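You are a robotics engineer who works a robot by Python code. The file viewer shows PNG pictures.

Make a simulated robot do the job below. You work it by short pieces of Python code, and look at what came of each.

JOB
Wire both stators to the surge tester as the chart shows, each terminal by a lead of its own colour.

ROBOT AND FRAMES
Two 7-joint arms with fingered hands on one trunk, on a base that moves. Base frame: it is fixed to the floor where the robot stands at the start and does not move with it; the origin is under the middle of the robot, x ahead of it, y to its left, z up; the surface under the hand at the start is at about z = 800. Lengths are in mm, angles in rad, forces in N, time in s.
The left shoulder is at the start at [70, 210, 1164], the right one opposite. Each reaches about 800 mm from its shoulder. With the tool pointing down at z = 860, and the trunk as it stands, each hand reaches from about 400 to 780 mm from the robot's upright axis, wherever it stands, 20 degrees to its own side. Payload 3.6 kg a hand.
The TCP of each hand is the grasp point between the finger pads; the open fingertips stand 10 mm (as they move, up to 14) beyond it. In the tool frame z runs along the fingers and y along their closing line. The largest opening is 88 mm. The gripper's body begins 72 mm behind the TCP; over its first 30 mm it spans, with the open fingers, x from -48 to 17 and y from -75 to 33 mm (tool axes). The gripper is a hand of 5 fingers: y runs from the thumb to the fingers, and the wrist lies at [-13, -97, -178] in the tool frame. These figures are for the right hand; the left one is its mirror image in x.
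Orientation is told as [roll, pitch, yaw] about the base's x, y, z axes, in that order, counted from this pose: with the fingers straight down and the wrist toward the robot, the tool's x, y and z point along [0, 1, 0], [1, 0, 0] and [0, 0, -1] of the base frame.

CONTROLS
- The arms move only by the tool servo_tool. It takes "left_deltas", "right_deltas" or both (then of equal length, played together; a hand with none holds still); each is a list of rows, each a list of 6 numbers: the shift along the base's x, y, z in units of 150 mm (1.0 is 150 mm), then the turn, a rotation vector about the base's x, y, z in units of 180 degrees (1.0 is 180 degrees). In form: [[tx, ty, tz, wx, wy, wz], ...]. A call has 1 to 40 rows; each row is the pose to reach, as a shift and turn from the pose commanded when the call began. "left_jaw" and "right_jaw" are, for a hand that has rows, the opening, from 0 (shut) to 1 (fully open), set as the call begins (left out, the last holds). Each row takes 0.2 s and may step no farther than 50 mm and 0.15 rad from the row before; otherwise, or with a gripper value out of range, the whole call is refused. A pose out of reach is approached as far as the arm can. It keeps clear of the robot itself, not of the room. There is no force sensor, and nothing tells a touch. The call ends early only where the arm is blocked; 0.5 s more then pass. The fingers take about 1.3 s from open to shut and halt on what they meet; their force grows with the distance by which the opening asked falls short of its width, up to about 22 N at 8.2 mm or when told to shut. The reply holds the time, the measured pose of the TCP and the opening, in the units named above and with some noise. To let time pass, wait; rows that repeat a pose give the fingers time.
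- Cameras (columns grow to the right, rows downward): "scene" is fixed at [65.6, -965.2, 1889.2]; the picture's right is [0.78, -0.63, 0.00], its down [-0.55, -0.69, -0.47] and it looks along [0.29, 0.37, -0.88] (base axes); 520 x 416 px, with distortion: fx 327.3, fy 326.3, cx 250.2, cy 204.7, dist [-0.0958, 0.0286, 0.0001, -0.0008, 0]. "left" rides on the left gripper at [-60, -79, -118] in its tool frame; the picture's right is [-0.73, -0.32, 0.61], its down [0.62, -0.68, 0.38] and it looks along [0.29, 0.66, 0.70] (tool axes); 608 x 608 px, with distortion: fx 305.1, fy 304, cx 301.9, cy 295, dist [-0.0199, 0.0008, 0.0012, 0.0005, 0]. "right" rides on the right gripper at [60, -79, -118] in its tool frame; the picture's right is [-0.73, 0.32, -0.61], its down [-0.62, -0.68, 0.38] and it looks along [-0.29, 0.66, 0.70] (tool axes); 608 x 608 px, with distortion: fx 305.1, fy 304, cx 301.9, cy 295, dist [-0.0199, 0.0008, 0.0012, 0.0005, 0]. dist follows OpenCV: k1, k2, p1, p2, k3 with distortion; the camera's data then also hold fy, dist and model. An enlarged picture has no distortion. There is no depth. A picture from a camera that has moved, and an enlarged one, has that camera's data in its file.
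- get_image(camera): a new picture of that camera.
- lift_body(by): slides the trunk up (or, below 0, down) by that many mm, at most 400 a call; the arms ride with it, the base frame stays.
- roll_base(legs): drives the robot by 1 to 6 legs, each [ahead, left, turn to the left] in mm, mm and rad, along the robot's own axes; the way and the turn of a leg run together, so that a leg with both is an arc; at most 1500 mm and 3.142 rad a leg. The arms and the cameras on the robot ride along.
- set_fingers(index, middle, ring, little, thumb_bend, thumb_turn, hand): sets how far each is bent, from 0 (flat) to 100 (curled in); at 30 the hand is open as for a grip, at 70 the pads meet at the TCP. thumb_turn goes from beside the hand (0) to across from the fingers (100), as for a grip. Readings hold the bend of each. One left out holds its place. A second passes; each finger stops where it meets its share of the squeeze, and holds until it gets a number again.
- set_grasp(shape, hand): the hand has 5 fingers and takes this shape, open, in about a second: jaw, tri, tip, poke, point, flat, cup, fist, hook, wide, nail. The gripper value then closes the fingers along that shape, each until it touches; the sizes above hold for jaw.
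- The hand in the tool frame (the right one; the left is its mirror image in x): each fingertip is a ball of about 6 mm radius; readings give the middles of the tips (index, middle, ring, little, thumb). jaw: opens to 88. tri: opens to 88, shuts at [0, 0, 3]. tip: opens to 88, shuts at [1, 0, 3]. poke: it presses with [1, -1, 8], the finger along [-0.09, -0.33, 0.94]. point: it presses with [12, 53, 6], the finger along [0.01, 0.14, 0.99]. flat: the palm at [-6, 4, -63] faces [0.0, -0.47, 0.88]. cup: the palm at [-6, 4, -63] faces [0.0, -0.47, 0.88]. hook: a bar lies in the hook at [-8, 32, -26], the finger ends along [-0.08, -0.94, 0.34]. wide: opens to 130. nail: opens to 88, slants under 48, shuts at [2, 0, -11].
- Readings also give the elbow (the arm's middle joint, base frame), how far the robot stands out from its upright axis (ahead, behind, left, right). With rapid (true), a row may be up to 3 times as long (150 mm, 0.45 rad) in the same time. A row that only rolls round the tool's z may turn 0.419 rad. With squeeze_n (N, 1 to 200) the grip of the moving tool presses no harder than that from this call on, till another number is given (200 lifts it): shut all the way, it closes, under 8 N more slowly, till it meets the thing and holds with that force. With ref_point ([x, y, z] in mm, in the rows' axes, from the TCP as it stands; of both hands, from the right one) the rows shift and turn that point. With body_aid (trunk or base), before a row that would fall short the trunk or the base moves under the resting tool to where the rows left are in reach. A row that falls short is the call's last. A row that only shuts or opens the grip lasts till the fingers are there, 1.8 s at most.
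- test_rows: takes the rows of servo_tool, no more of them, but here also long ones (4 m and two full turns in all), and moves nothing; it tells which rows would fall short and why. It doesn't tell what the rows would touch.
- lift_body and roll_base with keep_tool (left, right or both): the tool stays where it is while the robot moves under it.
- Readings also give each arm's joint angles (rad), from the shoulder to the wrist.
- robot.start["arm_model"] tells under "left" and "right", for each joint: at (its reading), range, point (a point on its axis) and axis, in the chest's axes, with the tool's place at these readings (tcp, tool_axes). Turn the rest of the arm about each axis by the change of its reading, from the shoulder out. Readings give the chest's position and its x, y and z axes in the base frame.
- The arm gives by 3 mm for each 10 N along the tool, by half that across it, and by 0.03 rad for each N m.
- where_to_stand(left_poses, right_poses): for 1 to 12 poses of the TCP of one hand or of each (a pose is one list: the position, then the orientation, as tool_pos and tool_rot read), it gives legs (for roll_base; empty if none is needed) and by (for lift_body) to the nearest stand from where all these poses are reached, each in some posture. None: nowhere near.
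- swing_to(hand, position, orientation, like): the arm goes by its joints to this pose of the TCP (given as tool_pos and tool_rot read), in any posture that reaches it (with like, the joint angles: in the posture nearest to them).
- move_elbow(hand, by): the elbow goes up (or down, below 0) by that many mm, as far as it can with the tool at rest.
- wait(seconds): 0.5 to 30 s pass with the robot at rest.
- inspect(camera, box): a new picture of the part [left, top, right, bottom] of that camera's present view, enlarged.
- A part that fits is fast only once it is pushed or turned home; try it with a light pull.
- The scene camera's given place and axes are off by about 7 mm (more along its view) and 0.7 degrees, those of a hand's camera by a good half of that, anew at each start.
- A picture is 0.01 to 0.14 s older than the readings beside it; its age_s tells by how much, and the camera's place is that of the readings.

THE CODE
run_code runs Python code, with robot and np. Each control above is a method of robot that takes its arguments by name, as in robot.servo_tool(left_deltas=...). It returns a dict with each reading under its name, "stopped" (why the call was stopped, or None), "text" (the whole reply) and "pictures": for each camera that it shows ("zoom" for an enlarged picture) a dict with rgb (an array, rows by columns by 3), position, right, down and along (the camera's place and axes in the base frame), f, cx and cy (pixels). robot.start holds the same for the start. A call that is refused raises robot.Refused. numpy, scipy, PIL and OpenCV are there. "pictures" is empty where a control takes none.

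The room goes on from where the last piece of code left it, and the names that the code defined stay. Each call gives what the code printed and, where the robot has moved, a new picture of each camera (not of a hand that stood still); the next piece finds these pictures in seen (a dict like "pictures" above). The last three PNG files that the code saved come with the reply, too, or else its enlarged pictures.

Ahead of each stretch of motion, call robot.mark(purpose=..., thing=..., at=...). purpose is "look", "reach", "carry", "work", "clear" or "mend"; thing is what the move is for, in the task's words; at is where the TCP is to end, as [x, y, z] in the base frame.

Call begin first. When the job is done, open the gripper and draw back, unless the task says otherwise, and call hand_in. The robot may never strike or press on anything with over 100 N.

Request:
begin()

```text
The code runs in /workdir/runs/start0.
time_s: 0.0
left_tool_pos: [533.2, -45.3, 1121.2]
left_tool_rot: [0.002, 0.003, 0.0]
left_gripper_width: 87.9
left_shape: jaw
left_bend: [30.0, 30.0, 30.0, 30.0, 30.0, 97.0]
left_fingertips: [[-5.5, 49.4, 1.7], [8.7, 49.8, 3.2], [22.5, 50.8, 0.2], [36.0, 48.2, -16.2], [-0.2, -49.6, 1.3]]
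left_joint angles: [2.035, 0.213, -1.7, 1.6, 1.386, -1.412, 1.415]
left_elbow: [346.0, 247.1, 1299.3]
right_tool_pos: [355.8, -382.2, 1120.2]
right_tool_rot: [0.002, 0.003, 0.0]
right_gripper_width: 87.5
right_shape: jaw
right_bend: [30.0, 30.0, 30.0, 30.0, 30.0, 97.0]
right_fingertips: [[5.1, 49.1, 2.7], [-9.0, 49.3, 2.5], [-23.0, 50.1, 1.1], [-36.3, 47.5, -15.6], [-0.3, -49.7, 0.4]]
right_joint angles: [0.695, 2.258, -0.51, 2.314, 1.902, -0.831, 0.412]
right_elbow: [-29.1, -457.2, 1321.4]
trunk travel left (down, up): [-700.0, 240.0]
robot x, y, heading: [1.6, 0.9, -0.005]
stands out: [597.0, 267.0, 304.0, 532.0]
chest position: [1.1, -2.2, 1164.5]
chest axes: [[1.0, 0.0, -0.0019], [0.0, 1.0, 0.0014], [0.0019, -0.0014, 1.0]]
at 0 s; pictures: scene, right, left
```

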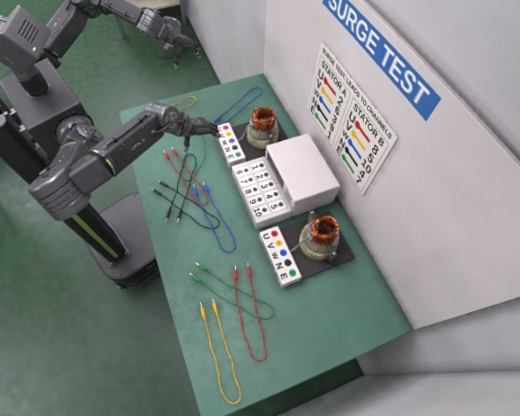

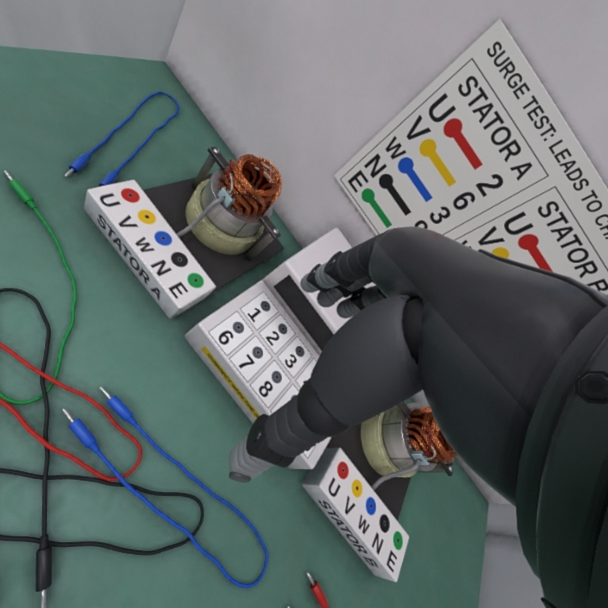

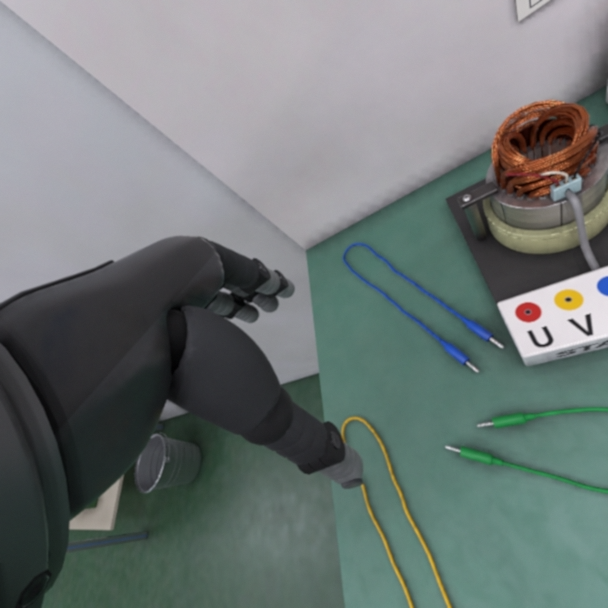

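```python
import numpy as np, cv2, json
from PIL import Image
S=robot.start
print(S.keys())
for k,v in S['pictures'].items():
    print(k,{a:(b if a!='rgb' else b.shape) for a,b in v.items()})
print(S['arm_model'])
r=robot.inspect(camera='scene',box=[300,30,410,200])
r=robot.inspect(camera='scene',box=[200,90,360,300])
r=robot.inspect(camera='scene',box=[130,80,270,260])
print({a:(b if a!='rgb' else b.shape) for a,b in r['pictures']['zoom'].items()})
```

```text
dict_keys(['stopped', 'text', 'time_s', 'left_tool_pos', 'left_tool_rot', 'left_gripper_width', 'left_shape', 'left_bend', 'left_fingertips', 'left_joint angles', 'left_elbow', 'right_tool_pos', 'right_tool_rot', 'right_gripper_width', 'right_shape', 'right_bend', 'right_fingertips', 'right_joint angles', 'right_elbow', 'trunk travel left (down, up)', 'robot x, y, heading', 'stands out', 'chest position', 'chest axes', 'pictures', 'arm_model'])
scene {'position': array([  65.6, -965.2, 1889.2]), 'right': array([ 0.7803, -0.6254,  0.    ]), 'down': array([-0.5523, -0.6892, -0.469 ]), 'along': array([ 0.2933,  0.366 , -0.8832]), 'f': 327.3, 'cx': 250.2, 'cy': 204.7, 'fy': 326.3, 'dist': array([-0.0958,  0.0286,  0.0001, -0.0008,  0.    ]), 'model': 'radial', 'age_s': 0.027, 'rgb': (416, 520, 3)}
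right {'position': array([ 277. , -322.6, 1237.3]), 'right': array([ 0.324 , -0.7262,  0.6064]), 'down': array([-0.6806, -0.6241, -0.3838]), 'along': array([ 0.657 , -0.2884, -0.6964]), 'f': 305.1, 'cx': 301.9, 'cy': 295.0, 'fy': 304.0, 'dist': array([-0.0199,  0.0008,  0.0012,  0.0005,  0.    ]), 'model': 'radial', 'age_s': 0.023, 'rgb': (608, 608, 3)}
left {'position': array([ 452.7, -107.2, 1240.6]), 'right': array([-0.3233, -0.7261, -0.6069]), 'down': array([-0.6812,  0.6238, -0.3833]), 'along': array([ 0.6569,  0.2895, -0.6962]), 'f': 305.1, 'cx': 301.9, 'cy': 295.0, 'fy': 304.0, 'dist': array([-0.0199,  0.0008,  0.0012,  0.0005,  0.    ]), 'model': 'radial', 'age_s': 0.044, 'rgb': (608, 608, 3)}
{'left': {'at': [2.03575, 0.21241, -1.6996, 1.60134, 1.38597, -1.4111, 1.41546], 'range': [[-1.15192, 2.96706], [-0.40143, 2.56563], [-2.56563, 2.56563], [0.03491, 2.51327], [-2.86234, 2.86234], [-1.41372, 1.41372], [-3.00197, 3.00197]], 'point': [[67.8, 144.0, 0.1], [67.8, 211.9, 0.0], [148.1, 231.4, 40.4], [342.7, 248.6, 134.3], [388.6, 163.0, 144.0], [431.7, -30.2, 137.6], [464.9, -30.3, 93.7]], 'axis': [[0.0, -1.0, 0.0014], [-0.4501, 0.0013, 0.893], [-0.8729, -0.2114, -0.4397], [0.4222, 0.1243, -0.8979], [-0.2177, 0.9755, 0.0326], [-0.7874, -0.1558, -0.5965], [-0.604, 0.0015, 0.7969]], 'slides': [False, False, False, False, False, False, False], 'tcp': [529.1, -43.1, -40.0], 'tool_axes': [[0.0001, 1.0, -0.0018], [1.0, -0.0001, 0.0028], [0.0028, -0.0018, -1.0]]}, 'right': {'at': [0.69516, 2.25863, -0.50876, 2.31396, 1.90328, -0.83025, 0.41137], 'range': [[-1.15192, 2.96706], [-0.40143, 2.56563], [-2.56563, 2.56563], [0.03491, 2.51327], [-2.86234, 2.86234], [-1.41372, 1.41372], [-3.00197, 3.00197]], 'point': [[67.8, -140.7, 0.5], [67.8, -208.6, 0.6], [30.3, -279.7, 45.5],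 [-30.7, -454.4, 158.2], [66.7, -449.6, 161.9], [254.2, -391.2, 136.3], [287.4, -391.3, 92.5]], 'axis': [[0.0, -1.0, 0.0014], [-0.7667, -0.0009, -0.642], [-0.4075, -0.772, 0.4878], [-0.0597, 0.5556, 0.8293], [0.9467, 0.2949, -0.1294], [0.3186, -0.9162, 0.2432], [0.6041, -0.0015, -0.7969]], 'slides': [False, False, False, False, False, False, False], 'tcp': [351.6, -378.9, -41.3], 'tool_axes': [[0.0, 1.0, -0.0018], [1.0, 0.0, 0.0029], [0.0029, -0.0018, -1.0]]}}
{'position': array([  65.6, -965.2, 1889.2]), 'right': array([ 0.7803, -0.6254,  0.    ]), 'down': array([-0.5523, -0.6892, -0.469 ]), 'along': array([ 0.2933,  0.366 , -0.8832]), 'f': 739.5, 'cx': 376.4, 'cy': 289.9, 'age_s': 0.027, 'rgb': (417, 520, 3)}
at 0 s; pictures: 002_zoom.png, 003_zoom.png, 004_zoom.png
```

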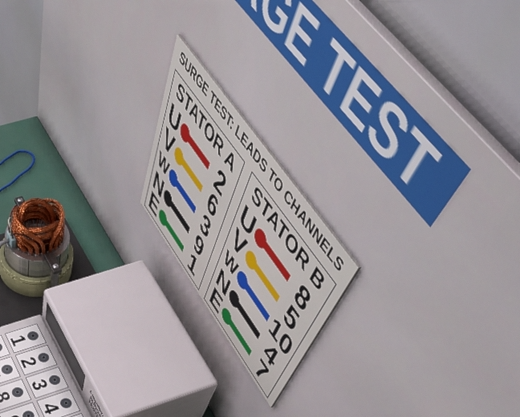

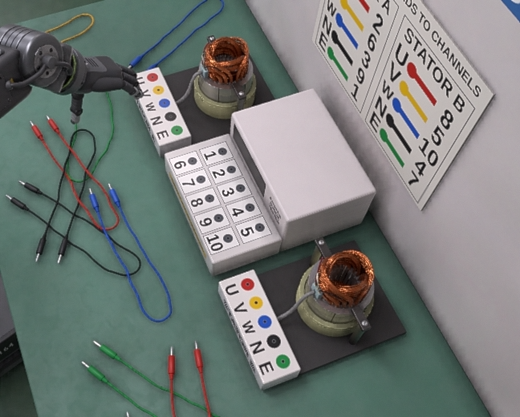

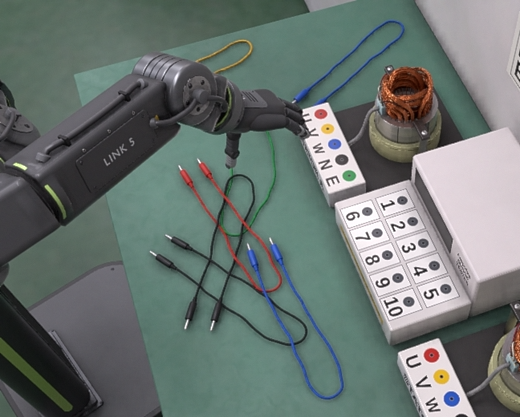

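```python
r=robot.inspect(camera='scene',box=[315,70,400,190])
r=robot.inspect(camera='right',box=[170,270,330,430])
r=robot.inspect(camera='right',box=[40,370,160,490])
```

```text
at 0 s; pictures: 005_zoom.png, 006_zoom.png, 007_zoom.png
```

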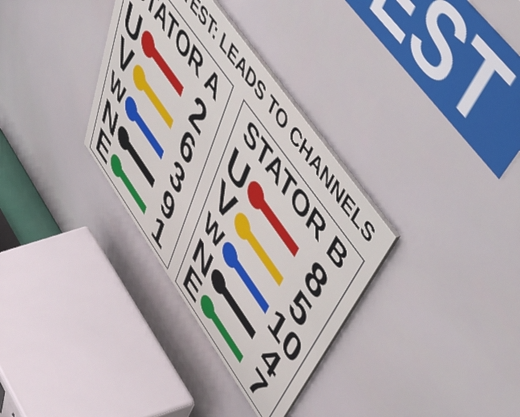

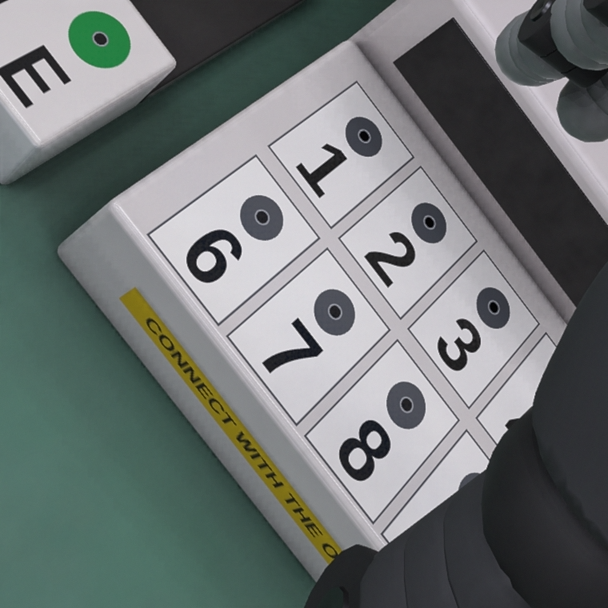

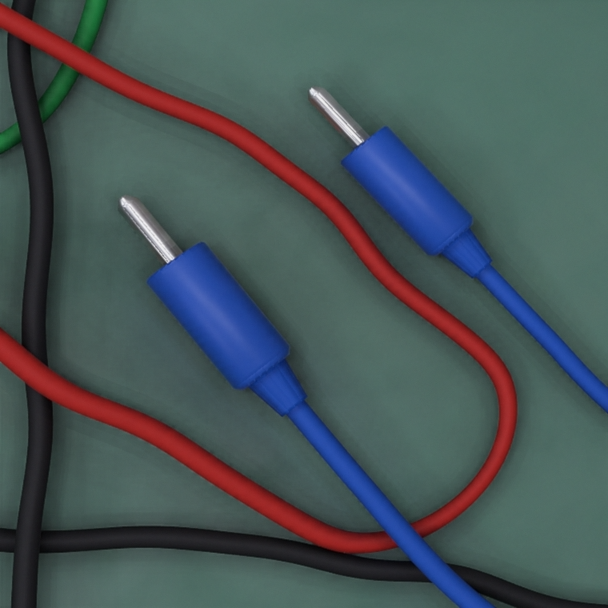

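```python
r=robot.inspect(camera='scene',box=[170,240,300,410])
r=robot.inspect(camera='left',box=[430,290,550,470])
r=robot.inspect(camera='right',box=[70,160,230,320])
```

```text
at 0 s; pictures: 008_zoom.png, 009_zoom.png, 010_zoom.png
```

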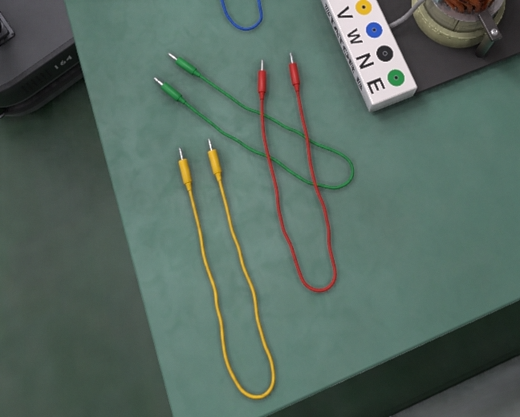

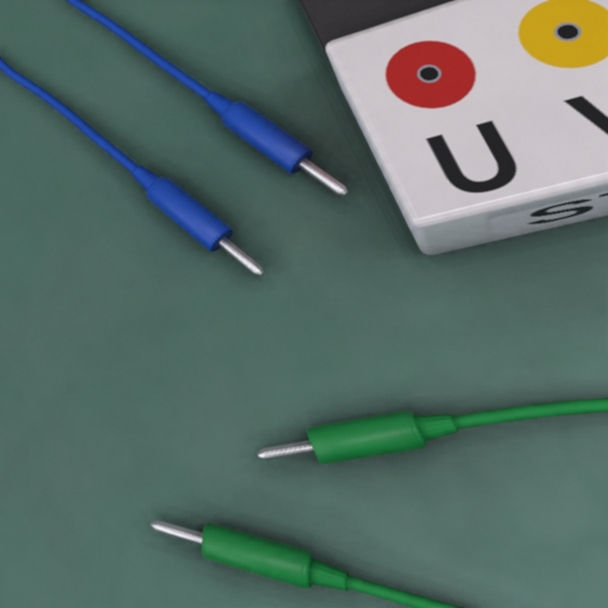

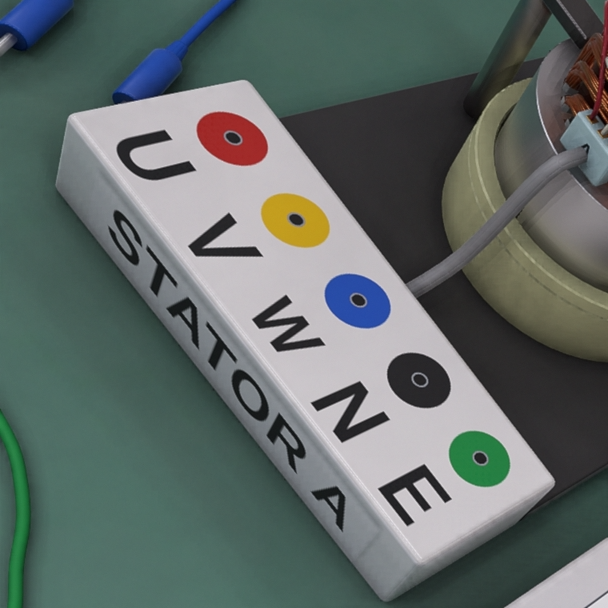

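```python
from scipy.spatial.transform import Rotation as Rot
from scipy.optimize import least_squares
np.set_printoptions(precision=2,suppress=True,linewidth=160)
def camK(p):
    K=np.array([[p['f'],0,p['cx']],[0,p.get('fy',p['f']),p['cy']],[0,0,1.]])
    d=np.array(p.get('dist',np.zeros(5)),float)
    return K,d
def camR(p):
    R=np.array([p['right'],p['down'],p['along']],float).T
    U,_,Vt=np.linalg.svd(R); return U@Vt
def ray(p,uv):
    K,d=camK(p)
    n=cv2.undistortPoints(np.array(uv,float).reshape(-1,1,2),K,d).reshape(-1,2)
    v=np.c_[n,np.ones(len(n))]@camR(p).T
    v/=np.linalg.norm(v,axis=1)[:,None]
    return v[0] if np.ndim(uv)==1 else v
def onz(p,uv,z):
    v=ray(p,uv); o=np.array(p['position'],float)
    if v.ndim==1: return o+v*(z-o[2])/v[2]
    return o+v*((z-o[2])/v[:,2])[:,None]
def proj(p,X):
    X=np.array(X,float); one=X.ndim==1
    c=(X.reshape(-1,3)-p['position'])@camR(p)
    K,d=camK(p)
    x=c[:,0]/c[:,2]; y=c[:,1]/c[:,2]; r2=x*x+y*y
    f=1+d[0]*r2+d[1]*r2*r2+d[4]*r2**3
    xd=x*f+2*d[2]*x*y+d[3]*(r2+2*x*x); yd=y*f+d[2]*(r2+2*y*y)+2*d[3]*x*y
    uv=np.c_[K[0,0]*xd+K[0,2],K[1,1]*yd+K[1,2]]
    uv[c[:,2]<=0]=-1e4
    return uv[0] if one else uv
def tri(obs):
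    A=np.zeros((3,3));b=np.zeros(3)
    for p,uv in obs:
        v=ray(p,uv);M=np.eye(3)-np.outer(v,v);A+=M;b+=M@p['position']
    X=np.linalg.solve(A,b)
    return X,[np.linalg.norm(np.cross(X-p['position'],ray(p,uv))) for p,uv in obs]
def ortho(pics,z,xr,yr,s=1.0,grid=50,name=None):
    # picture up = +x, picture left = +y
    if isinstance(pics,dict): pics=[pics]
    H=int((xr[1]-xr[0])*s);W=int((yr[1]-yr[0])*s)
    yy,xx=np.meshgrid(yr[1]-np.arange(W)/s,xr[1]-np.arange(H)/s)
    X=np.c_[xx.ravel(),yy.ravel(),np.full(xx.size,z)]
    out=np.zeros((H,W,3),np.uint8)
    for p in pics:
        uv=proj(p,X).astype(np.float32).reshape(H,W,2)
        h,w=p['rgb'].shape[:2]
        im=cv2.remap(np.ascontiguousarray(p['rgb']),uv[...,0],uv[...,1],cv2.INTER_CUBIC)
        m=(uv[...,0]>=1)&(uv[...,0]<w-2)&(uv[...,1]>=1)&(uv[...,1]<h-2)
        out[m]=im[m]
    if grid:
        ov=out.copy()
        for x in range(int(np.ceil(xr[0]/grid))*grid,int(xr[1]),grid):
            r=int(round((xr[1]-x)*s));cv2.line(ov,(0,r),(W,r),(255,255,255),1);cv2.putText(out,str(x),(2,r-2),0,0.4,(255,255,0),1);cv2.putText(ov,str(x),(2,r-2),0,0.4,(255,255,0),1)
        for y in range(int(np.ceil(yr[0]/grid))*grid,int(yr[1]),grid):
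            c=int(round((yr[1]-y)*s));cv2.line(ov,(c,0),(c,H),(255,255,255),1);cv2.putText(out,str(y),(c+2,12),0,0.4,(255,255,0),1);cv2.putText(ov,str(y),(c+2,12),0,0.4,(255,255,0),1)
        out=cv2.addWeighted(out,0.8,ov,0.2,0)
    if name: Image.fromarray(out).save(name)
    return out
def zoom(cam,box):
    return robot.inspect(camera=cam,box=[int(round(b)) for b in box])['pictures']['zoom']
def scene_tiles(x0=110,y0=60,x1=370,y1=416,w=100,h=80):
    T=[]
    for y in np.linspace(y0,y1-h,int(np.ceil((y1-y0-h)/(h-8)))+1):
        for x in np.linspace(x0,x1-w,int(np.ceil((x1-x0-w)/(w-8)))+1):
            T.append(zoom('scene',[x,y,x+w,y+h]))
    return T
T0=scene_tiles()
o=ortho(T0,800,(200,900),(-1100,200),1.1,name='o_scene.png')
o=ortho(S['pictures']['right'],800,(200,900),(-1100,200),1.1,name='o_right.png')
o=ortho(S['pictures']['left'],800,(200,900),(-1100,200),1.1,name='o_left.png')
```

```text
at 0 s; pictures: o_scene.png, o_right.png, o_left.png
```

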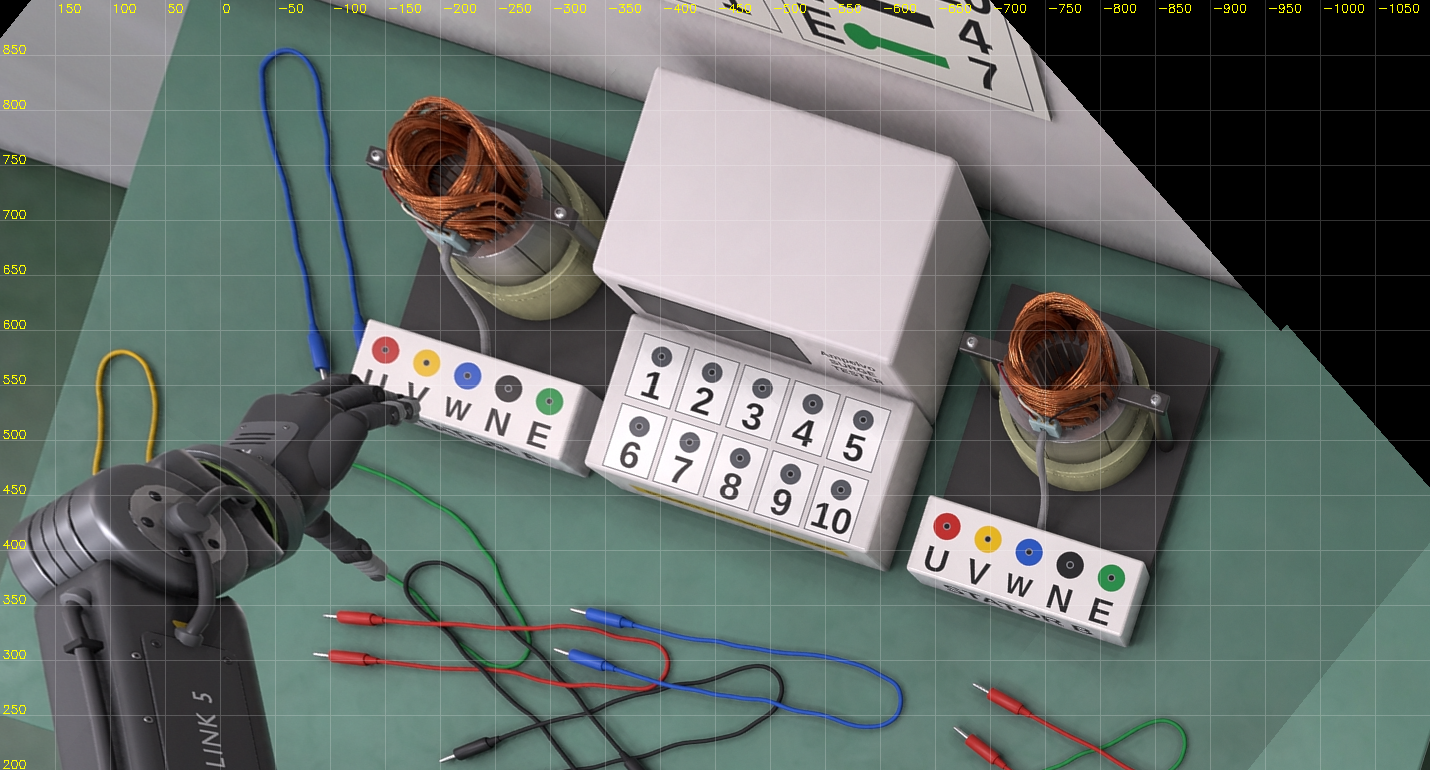

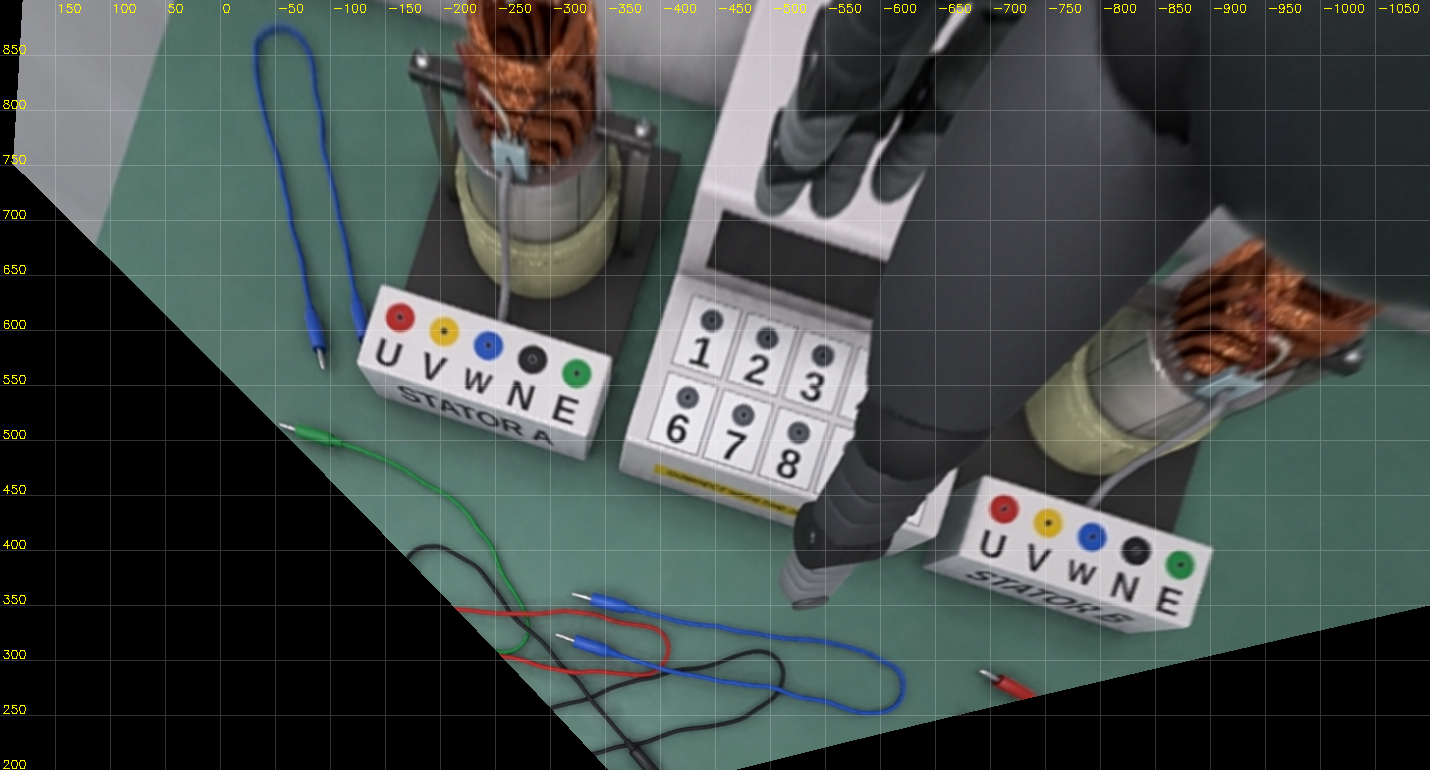

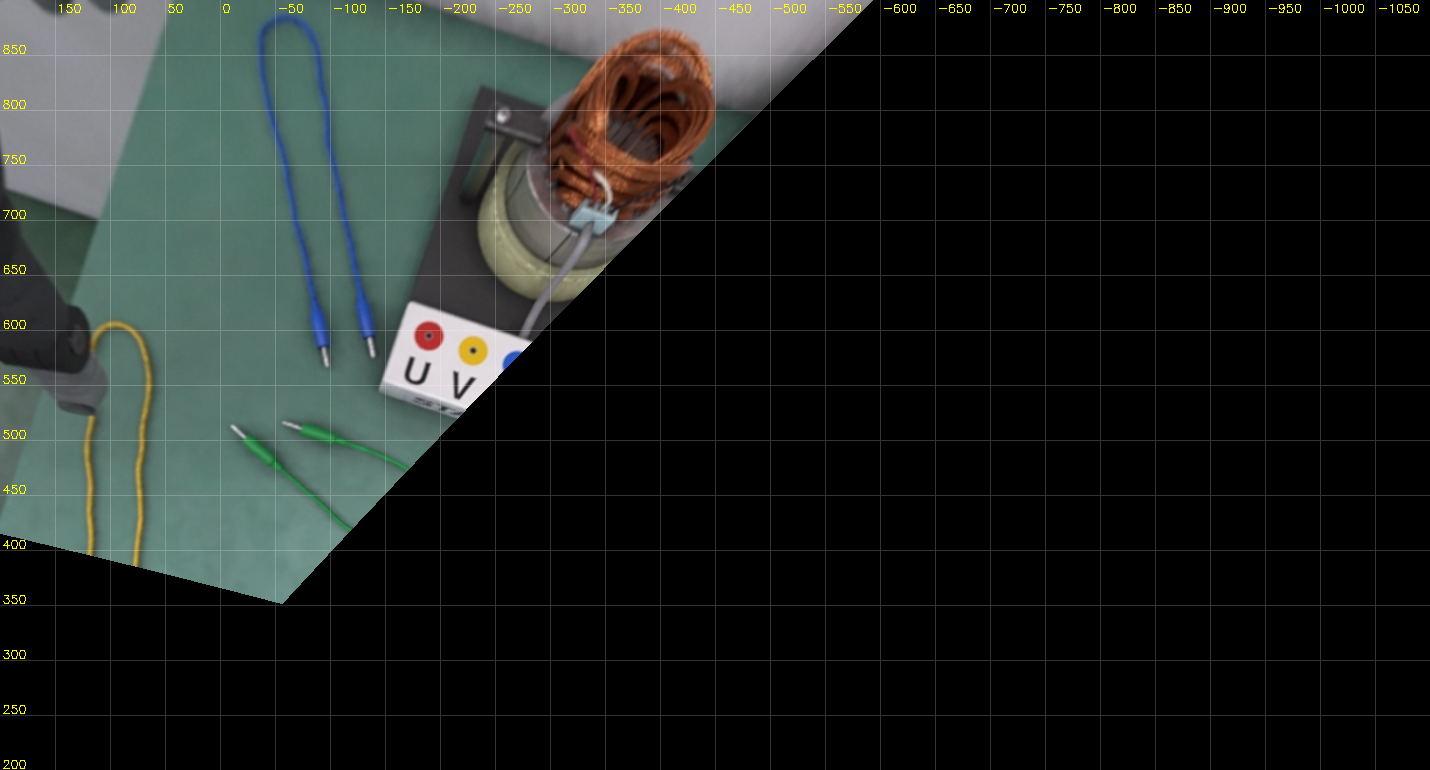

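```python
o=ortho(T0,800,(-250,950),(-1250,300),0.95,grid=100,name='o_scene.png')
z=zoom('scene',[90,60,230,170]); Image.fromarray(z['rgb']).save('a.png')
z=zoom('scene',[0,0,240,300]); Image.fromarray(z['rgb']).save('b.png')
```

```text
at 0 s; pictures: o_scene.png, a.png, b.png
```

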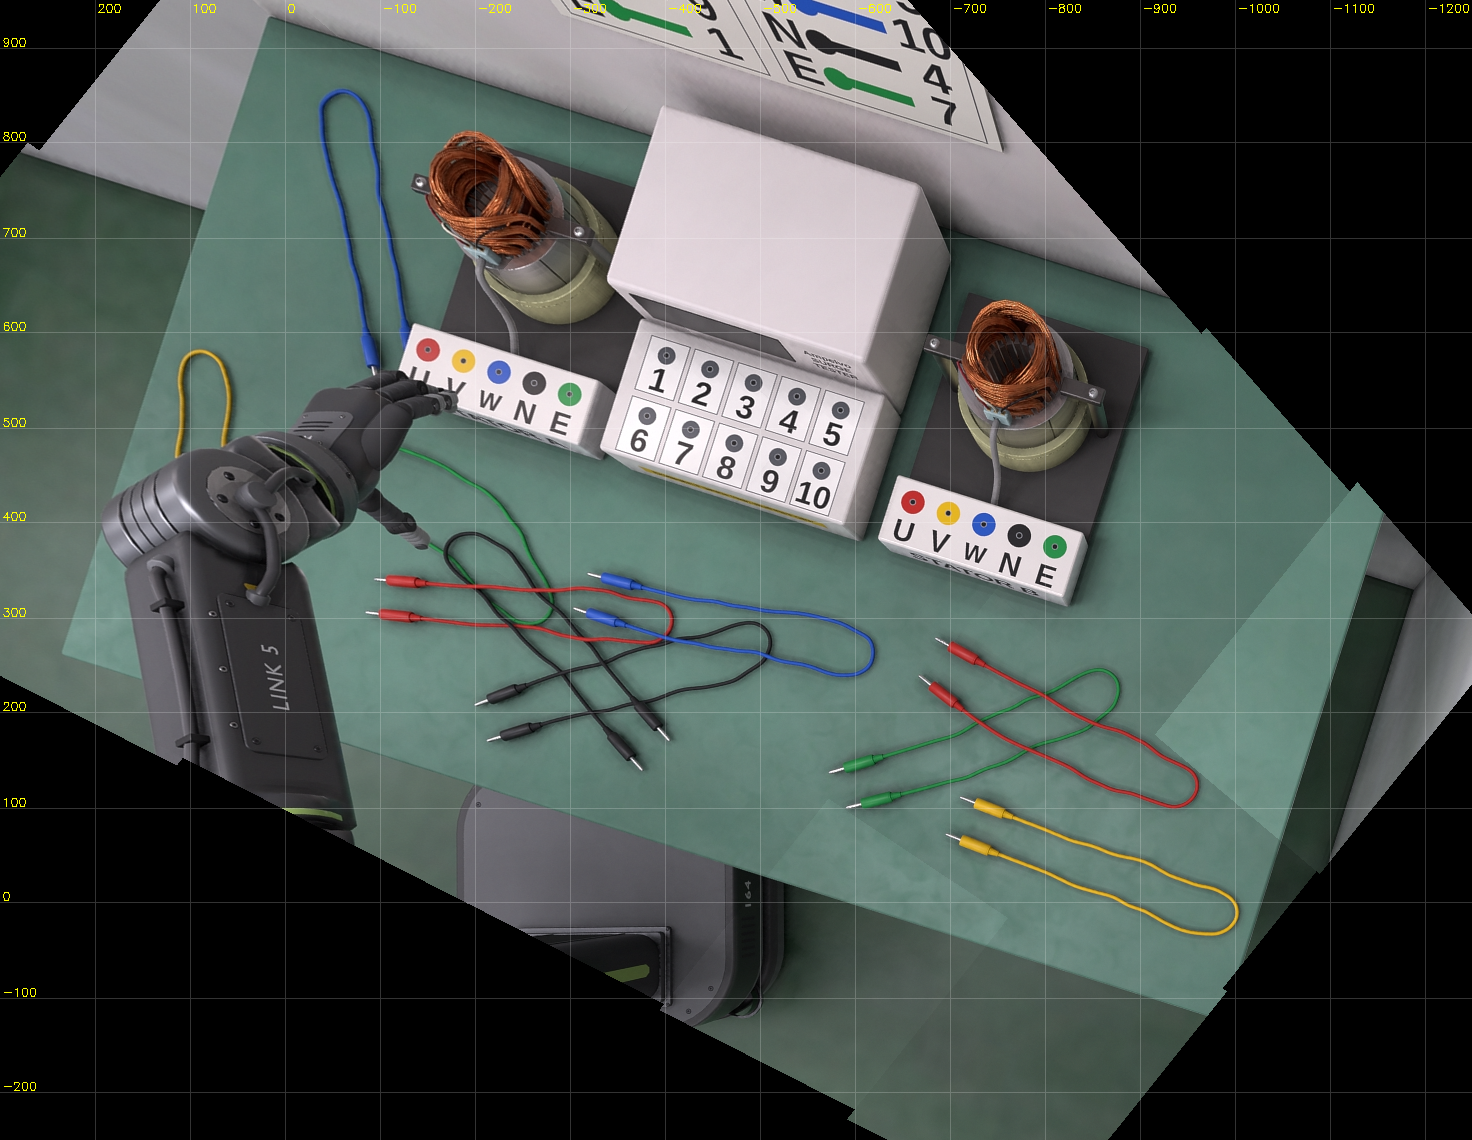

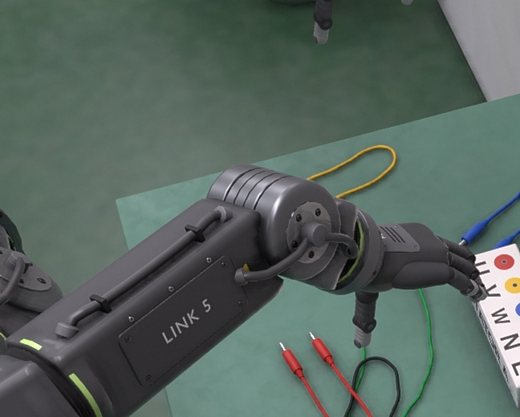

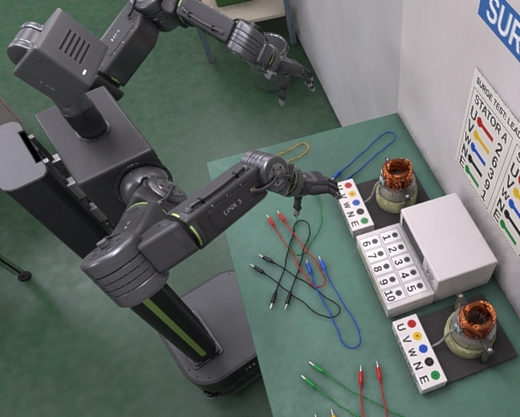

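```python
def o2w(c,r): return np.array([900-r/1.1,200-c/1.1,800.])
man={'scene':{'AU':(385,349),'AV':(426,362),'AW':(467,375),'AN':(508,388),'AE':(549,401),'1':(661,356),'2':(712,372),'3':(762,388),'4':(812,404),'5':(863,420),'6':(639,426),'7':(689,442),'8':(739,458),'9':(790,474),'10':(840,490),'BU':(946,526),'BV':(987,539),'BW':(1029,552),'BN':(1070,565),'BE':(1111,577)},
'right':{'AU':(400,317),'AV':(444,331),'AW':(488,345),'AN':(532,359),'AE':(576,373),'1':(712,320),'2':(767,338),'3':(823,355),'6':(688,397),'7':(743,415),'8':(799,432),'BU':(1004,509),'BV':(1048,523),'BW':(1092,537),'BN':(1136,550),'BE':(1180,565)},
'left':{'AU':(428,335),'AV':(473,350)}}
P0=S['pictures']
for k in man['right']:
    obs=[(P0[c],proj(P0[c],o2w(*man[c][k]))) for c in man if k in man[c]]
    X,res=tri(obs); print(k,X,np.array(res))
def zoom_at(cam,p,X,half):
    uv=proj(p,X); h,w=p['rgb'].shape[:2]
    hx=half; hy=half*h/w
    l=np.clip(uv[0]-hx,0,w-2*hx); t=np.clip(uv[1]-hy,0,h-2*hy)
    return zoom(cam,[l,t,l+2*hx,t+2*hy])
ims=[]
for c,k in [('scene','AU'),('scene','AN'),('scene','3'),('right','AU'),('right','AN'),('right','3'),('right','7'),('left','AU')]:
    X=onz(P0[c],proj(P0[c],o2w(*man[c][k])),840)
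    z=zoom_at(c,P0[c],X,45)
    ims.append(ortho(z,840,(X[0]-18,X[0]+18),(X[1]-18,X[1]+18),8,grid=0))
Image.fromarray(np.vstack([np.hstack(ims[:4]),np.hstack(ims[4:])])).save('a.png')
```

```text
AU [ 573.46 -180.29  844.33] [10.65  3.51  7.26]
AV [ 561.53 -216.55  844.85] [10.37  3.65  6.87]
AW [ 540.91 -256.41  854.02] [6.37 6.37]
AN [ 531.08 -290.71  851.67] [6.58 6.58]
AE [ 520.93 -325.43  849.72] [6.73 6.73]
1 [ 553.36 -430.12  863.3 ] [6.39 6.39]
2 [ 540.82 -473.18  861.18] [6.51 6.51]
3 [ 527.33 -516.44  861.23] [6.71 6.71]
6 [ 494.03 -411.41  862.56] [6.65 6.65]
7 [ 480.8  -454.14  861.34] [6.61 6.61]
8 [ 467.31 -497.41  861.4 ] [6.83 6.83]
BU [ 414.16 -671.61  844.25] [6.48 6.48]
BV [ 402.84 -707.53  844.09] [6.47 6.47]
BW [ 391.72 -744.17  843.29] [6.46 6.46]
BN [ 380.77 -780.08  843.16] [6.83 6.83]
BE [ 369.36 -816.08  843.3 ] [5.99 5.99]
Traceback (most recent call last):
  File "code6", line 20, in <module>
    Image.fromarray(np.vstack([np.hstack(ims[:4]),np.hstack(ims[4:])])).save('a.png')
                                                  ~~~~~~~~~^^^^^^^^^
ValueError: all the input array dimensions except for the concatenation axis must match exactly, but along dimension 0, the array at index 0 has size 288 and the array at index 2 has size 287
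at 0 s; pictures: 033_zoom.png, 034_zoom.png, 035_zoom.png
```

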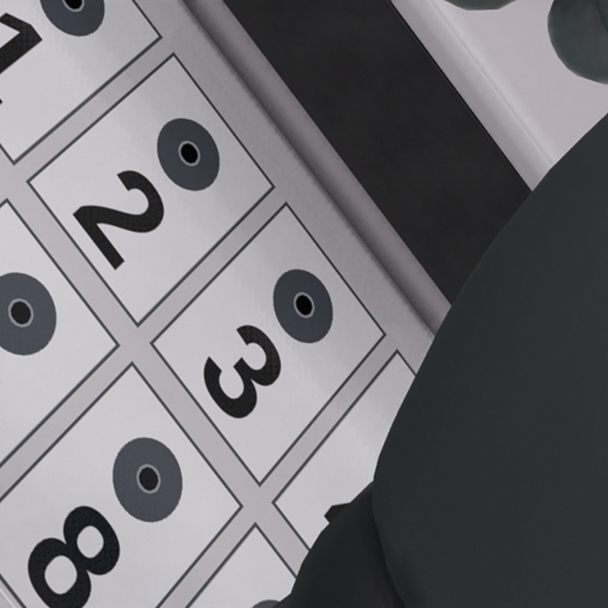

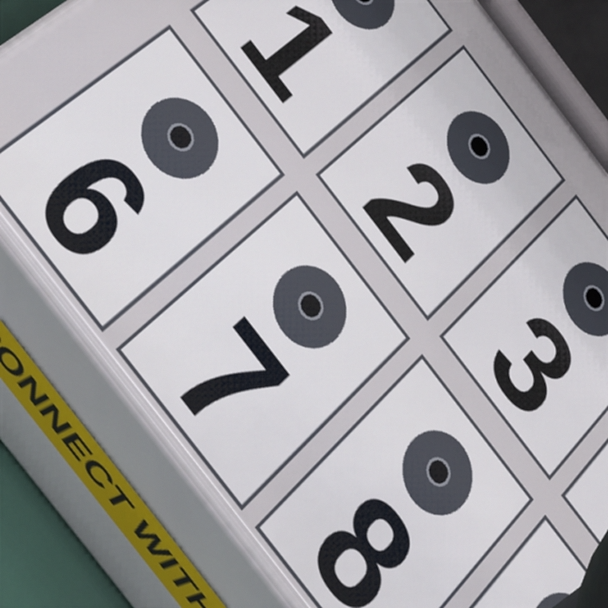

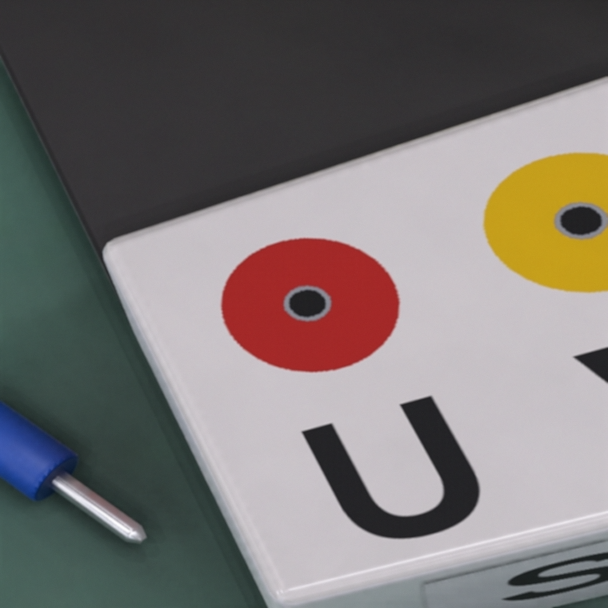

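```python
import time
for i in range(6):
    r=robot.get_image(camera='right'); p=r['pictures']['right']
    print(p['position'],p['right']*100,p['along']*100,r.get('right_tool_pos'),r.get('right_tool_rot'),r.get('time_s'))
print(r.keys()); print(r['text'])
t=robot.test_rows(right_deltas=[[0,0,-0.5,0,0,0]])
print(t.keys()); print(t['text'])
print([m for m in dir(robot) if not m.startswith('_')])
```

```text
[ 277.  -322.6 1237.3] [ 32.4  -72.62  60.64] [ 65.7  -28.84 -69.64] None None None
[ 277.  -322.6 1237.3] [ 32.4  -72.62  60.64] [ 65.7  -28.84 -69.64] None None None
[ 277.  -322.6 1237.3] [ 32.4  -72.62  60.64] [ 65.7  -28.84 -69.64] None None None
[ 277.  -322.6 1237.3] [ 32.4  -72.62  60.64] [ 65.7  -28.84 -69.64] None None None
[ 277.  -322.6 1237.3] [ 32.4  -72.62  60.64] [ 65.7  -28.84 -69.64] None None None
[ 277.  -322.6 1237.3] [ 32.4  -72.62  60.64] [ 65.7  -28.84 -69.64] None None None
dict_keys(['stopped', 'text', 'taken', 'pictures'])
taken
dict_keys(['stopped', 'text', 'every row is in reach', 'right fingertips at the last pose, as now bent (base frame)', 'pictures'])
every row is in reach
right fingertips at the last pose, as now bent (base frame): [[404.0, -376.0, 1044.0], [405.0, -390.0, 1043.0], [405.0, -404.0, 1046.0], [403.0, -417.0, 1062.0], [305.0, -381.0, 1045.0]]
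['Refused', 'start']
at 0 s; pictures: scene
```

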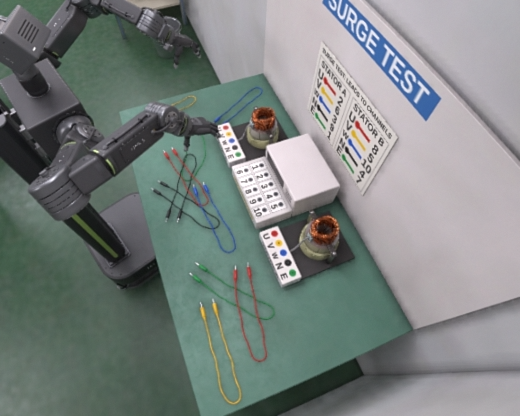

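```python
z=zoom('scene',[130,0,220,72]); a=z['rgb']
z=zoom('scene',[135,85,225,157]); b=z['rgb']
Image.fromarray(np.hstack([a,b])).resize((1560,624),Image.LANCZOS).save('a.png')
z=zoom('right',[200,200,500,500]); a=z['rgb']
z=zoom('left',[130,210,420,500]); b=z['rgb']
Image.fromarray(np.hstack([a,b])).save('b.png')
print(proj(P0['scene'],P0['left']['position']),proj(P0['scene'],P0['right']['position']))
```

```text
[175.42  45.63] [162.58 111.14]
at 0 s; pictures: a.png, b.png
```

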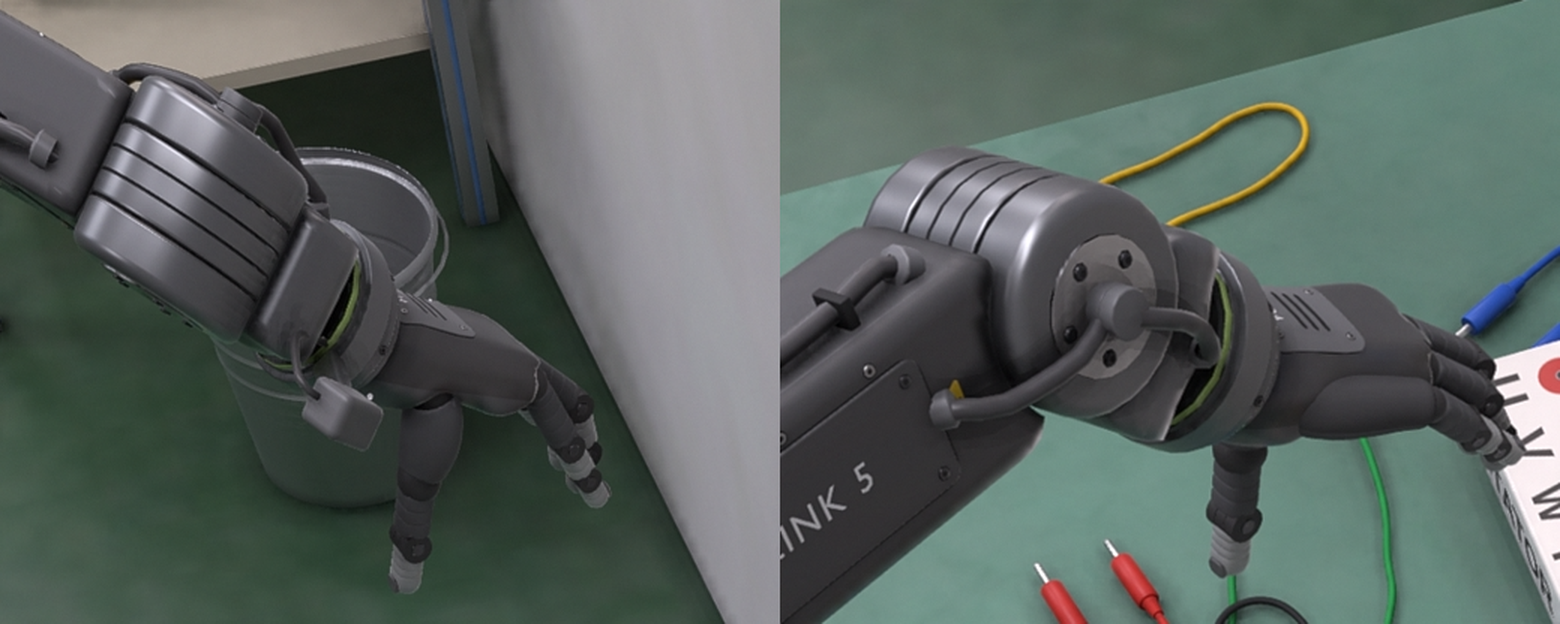

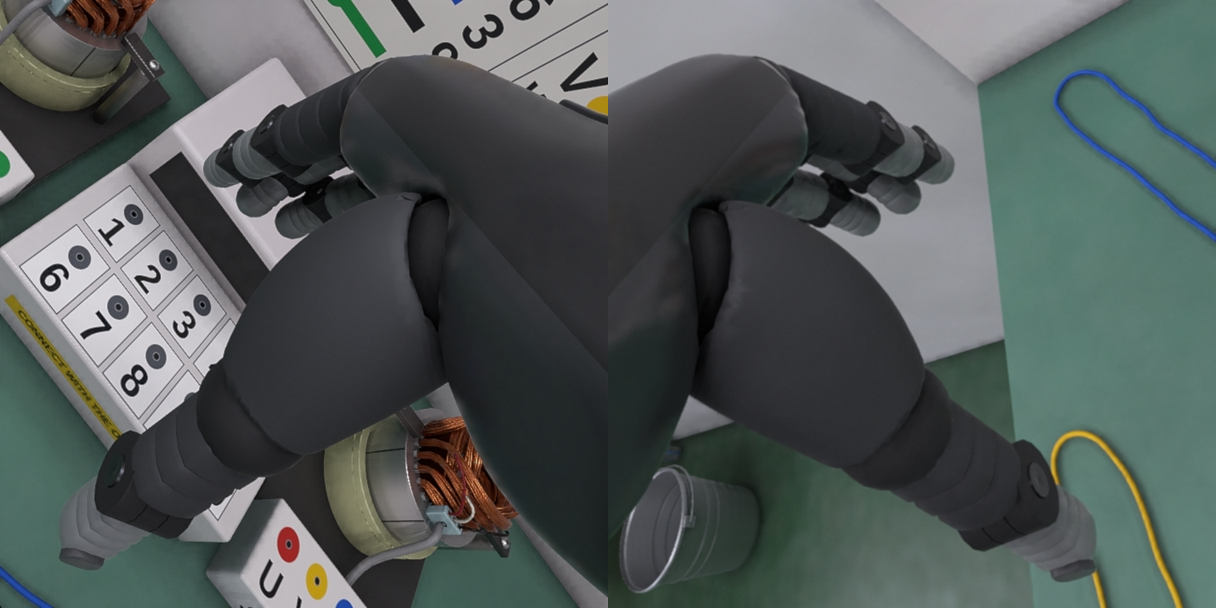

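```python
from scipy import ndimage as ndi
def patch(p,C,e1,e2,h1,h2,s):
    # samples plane C+a*e1+b*e2 ; columns along e1, rows along e2
    a=np.arange(-int(h1*s),int(h1*s)+1)/s; b=np.arange(-int(h2*s),int(h2*s)+1)/s
    A,B=np.meshgrid(a,b)
    X=np.asarray(C)[None]+A.reshape(-1,1)*np.asarray(e1)+B.reshape(-1,1)*np.asarray(e2)
    uv=proj(p,X).astype(np.float32).reshape(len(b),len(a),2)
    return cv2.remap(np.ascontiguousarray(p['rgb']),uv[...,0],uv[...,1],cv2.INTER_CUBIC,borderValue=0)
def samp(p,X,img=None):
    uv=proj(p,X.reshape(-1,3))
    im=p['rgb'] if img is None else img
    if im.ndim==2: return ndi.map_coordinates(im.astype(float),[uv[:,1],uv[:,0]],order=1,cval=np.nan).reshape(X.shape[:-1])
    return np.stack([ndi.map_coordinates(im[...,c].astype(float),[uv[:,1],uv[:,0]],order=1,cval=np.nan) for c in range(3)],-1).reshape(X.shape[:-1]+(3,))
def fit_disc(p,C,r0,srch=3.0,iters=3):
    C=np.array(C,float); g=p['rgb'].min(axis=2).astype(float); g=cv2.GaussianBlur(g,(0,0),0.8)
    th=np.linspace(0,2*np.pi,90,endpoint=False); U=np.c_[np.cos(th),np.sin(th),0*th]
    r=r0
    for it in range(iters):
        rr=np.arange(r-srch,r+srch,0.05)
        v=samp(p,C+U[:,None,:]*rr[None,:,None],g)
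        v=np.nan_to_num(v,nan=0)
        dv=ndi.gaussian_filter1d(v,3,axis=1,order=1)
        k=dv.argmax(1); st=dv.max(1)
        con=v[:,-8:].mean(1)-v[:,:8].mean(1)
        ok=(k>3)&(k<len(rr)-4)&(con>45)
        if ok.sum()<20: return None
        pts=C[:2]+U[ok,:2]*rr[k[ok]][:,None]
        f=lambda q:np.linalg.norm(pts-q[:2],axis=1)-q[2]
        s=least_squares(f,[C[0],C[1],r],loss='cauchy',f_scale=0.12)
        C[:2]=s.x[:2]; r=s.x[2]; srch=max(1.2,srch*0.55)
    res=f(s.x); inl=np.abs(res)<0.35
    return dict(C=C,r=r,n=int(inl.sum()),rms=float(np.sqrt(np.mean(res[inl]**2))) if inl.any() else 9)
def camdir(p,X):
    c=(np.array(X)-p['position'])@camR(p); return c/np.linalg.norm(c)
OBS=[]   # dict(view,cam,pos,R,key,dir)
def add_obs(view,cam,p,key,X,w=1.0):
    OBS.append(dict(view=view,cam=cam,pos=np.array(p['position'],float),R=camR(p),key=key,dir=camdir(p,X),w=w))
for c in man:
    for k in man[c]:
        zz=844 if k[0] in 'AB' else 860
        X=onz(P0[c],proj(P0[c],o2w(*man[c][k])),zz)
        z=zoom_at(c,P0[c],X,44 if c=='scene' else 51)
        d=fit_disc(z,X,12.3 if k[0] in 'AB' else 9.3)
        print(c,k,None if d is None else (d['C'],round(d['r'],2),d['n'],round(d['rms'],2)))
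        if d and d['n']>45: add_obs(c+'0',c,z,k,d['C'])
Image.fromarray(z['rgb']).save('a.png')
```

```text
scene AU (array([ 561.18, -183.28,  844.  ]), np.float64(11.83), 90, 0.11)
scene AV (array([ 550.26, -218.84,  844.  ]), np.float64(11.81), 90, 0.11)
scene AW (array([ 538.82, -254.65,  844.  ]), np.float64(11.78), 88, 0.1)
scene AN (array([ 527.55, -290.2 ,  844.  ]), np.float64(11.85), 90, 0.11)
scene AE (array([ 516.47, -326.16,  844.  ]), np.float64(11.85), 90, 0.1)
scene 1 (array([ 547.85, -432.27,  860.  ]), np.float64(8.84), 90, 0.1)
scene 2 (array([ 534.35, -475.73,  860.  ]), np.float64(8.85), 90, 0.09)
scene 3 (array([ 520.71, -518.73,  860.  ]), np.float64(8.84), 90, 0.1)
scene 4 (array([ 507.14, -562.22,  860.  ]), np.float64(8.87), 90, 0.09)
scene 5 (array([ 493.71, -605.43,  860.  ]), np.float64(8.84), 90, 0.09)
scene 6 (array([ 487.88, -413.32,  860.  ]), np.float64(8.88), 90, 0.11)
scene 7 (array([ 474.3 , -456.37,  860.  ]), np.float64(8.87), 90, 0.11)
scene 8 (array([ 460.69, -499.58,  860.  ]), np.float64(8.89), 90, 0.09)
scene 9 (array([ 447.12, -542.9 ,  860.  ]), np.float64(8.88), 90, 0.1)
scene 10 (array([ 433.5 , -586.37,  860.  ]), np.float64(8.91), 90, 0.11)
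scene BU (array([ 407.46, -672.77,  844.  ]), np.float64(11.81), 90, 0.09)
scene BV (array([ 396.06, -708.69,  844.  ]), np.float64(11.83), 90, 0.07)
scene BW (array([ 385.01, -744.58,  844.  ]), np.float64(11.81), 90, 0.1)
scene BN (array([ 373.77, -780.18,  844.  ]), np.float64(11.89), 90, 0.1)
scene BE (array([ 362.27, -816.26,  844.  ]), np.float64(11.86), 90, 0.08)
right AU (array([ 577.83, -180.08,  844.  ]), np.float64(11.99), 90, 0.03)
right AV (array([ 566.38, -216.16,  844.  ]), np.float64(11.98), 90, 0.04)
right AW (array([ 554.92, -252.3 ,  844.  ]), np.float64(11.98), 90, 0.03)
right AN (array([ 543.48, -288.45,  844.  ]), np.float64(12.03), 90, 0.05)
right AE (array([ 532.01, -324.58,  844.  ]), np.float64(12.02), 90, 0.05)
right 1 (array([ 563.15, -430.63,  860.  ]), np.float64(8.95), 90, 0.04)
right 2 (array([ 549.36, -474.15,  860.  ]), np.float64(8.94), 90, 0.04)
right 3 (array([ 535.54, -517.66,  860.  ]), np.float64(8.94), 90, 0.03)
right 6 (array([ 502.83, -411.57,  860.  ]), np.float64(9.02), 90, 0.04)
right 7 (array([ 489.03, -455.16,  860.  ]), np.float64(9.01), 90, 0.03)
right 8 (array([ 475.22, -498.66,  860.  ]), np.float64(9.0), 90, 0.03)
right BU (array([ 421.22, -673.97,  844.  ]), np.float64(11.95), 90, 0.04)
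right BV (array([ 409.78, -710.11,  844.  ]), np.float64(11.95), 90, 0.04)
right BW (array([ 398.37, -746.03,  844.  ]), np.float64(11.94), 90, 0.04)
right BN (array([ 386.94, -782.12,  844.  ]), np.float64(12.01), 90, 0.06)
right BE (array([ 375.53, -818.08,  844.  ]), np.float64(12.0), 90, 0.07)
left AU (array([ 580.21, -181.27,  844.  ]), np.float64(12.06), 90, 0.03)
left AV (array([ 568.14, -217.4 ,  844.  ]), np.float64(12.05), 90, 0.03)
at 0 s; pictures: a.png
```

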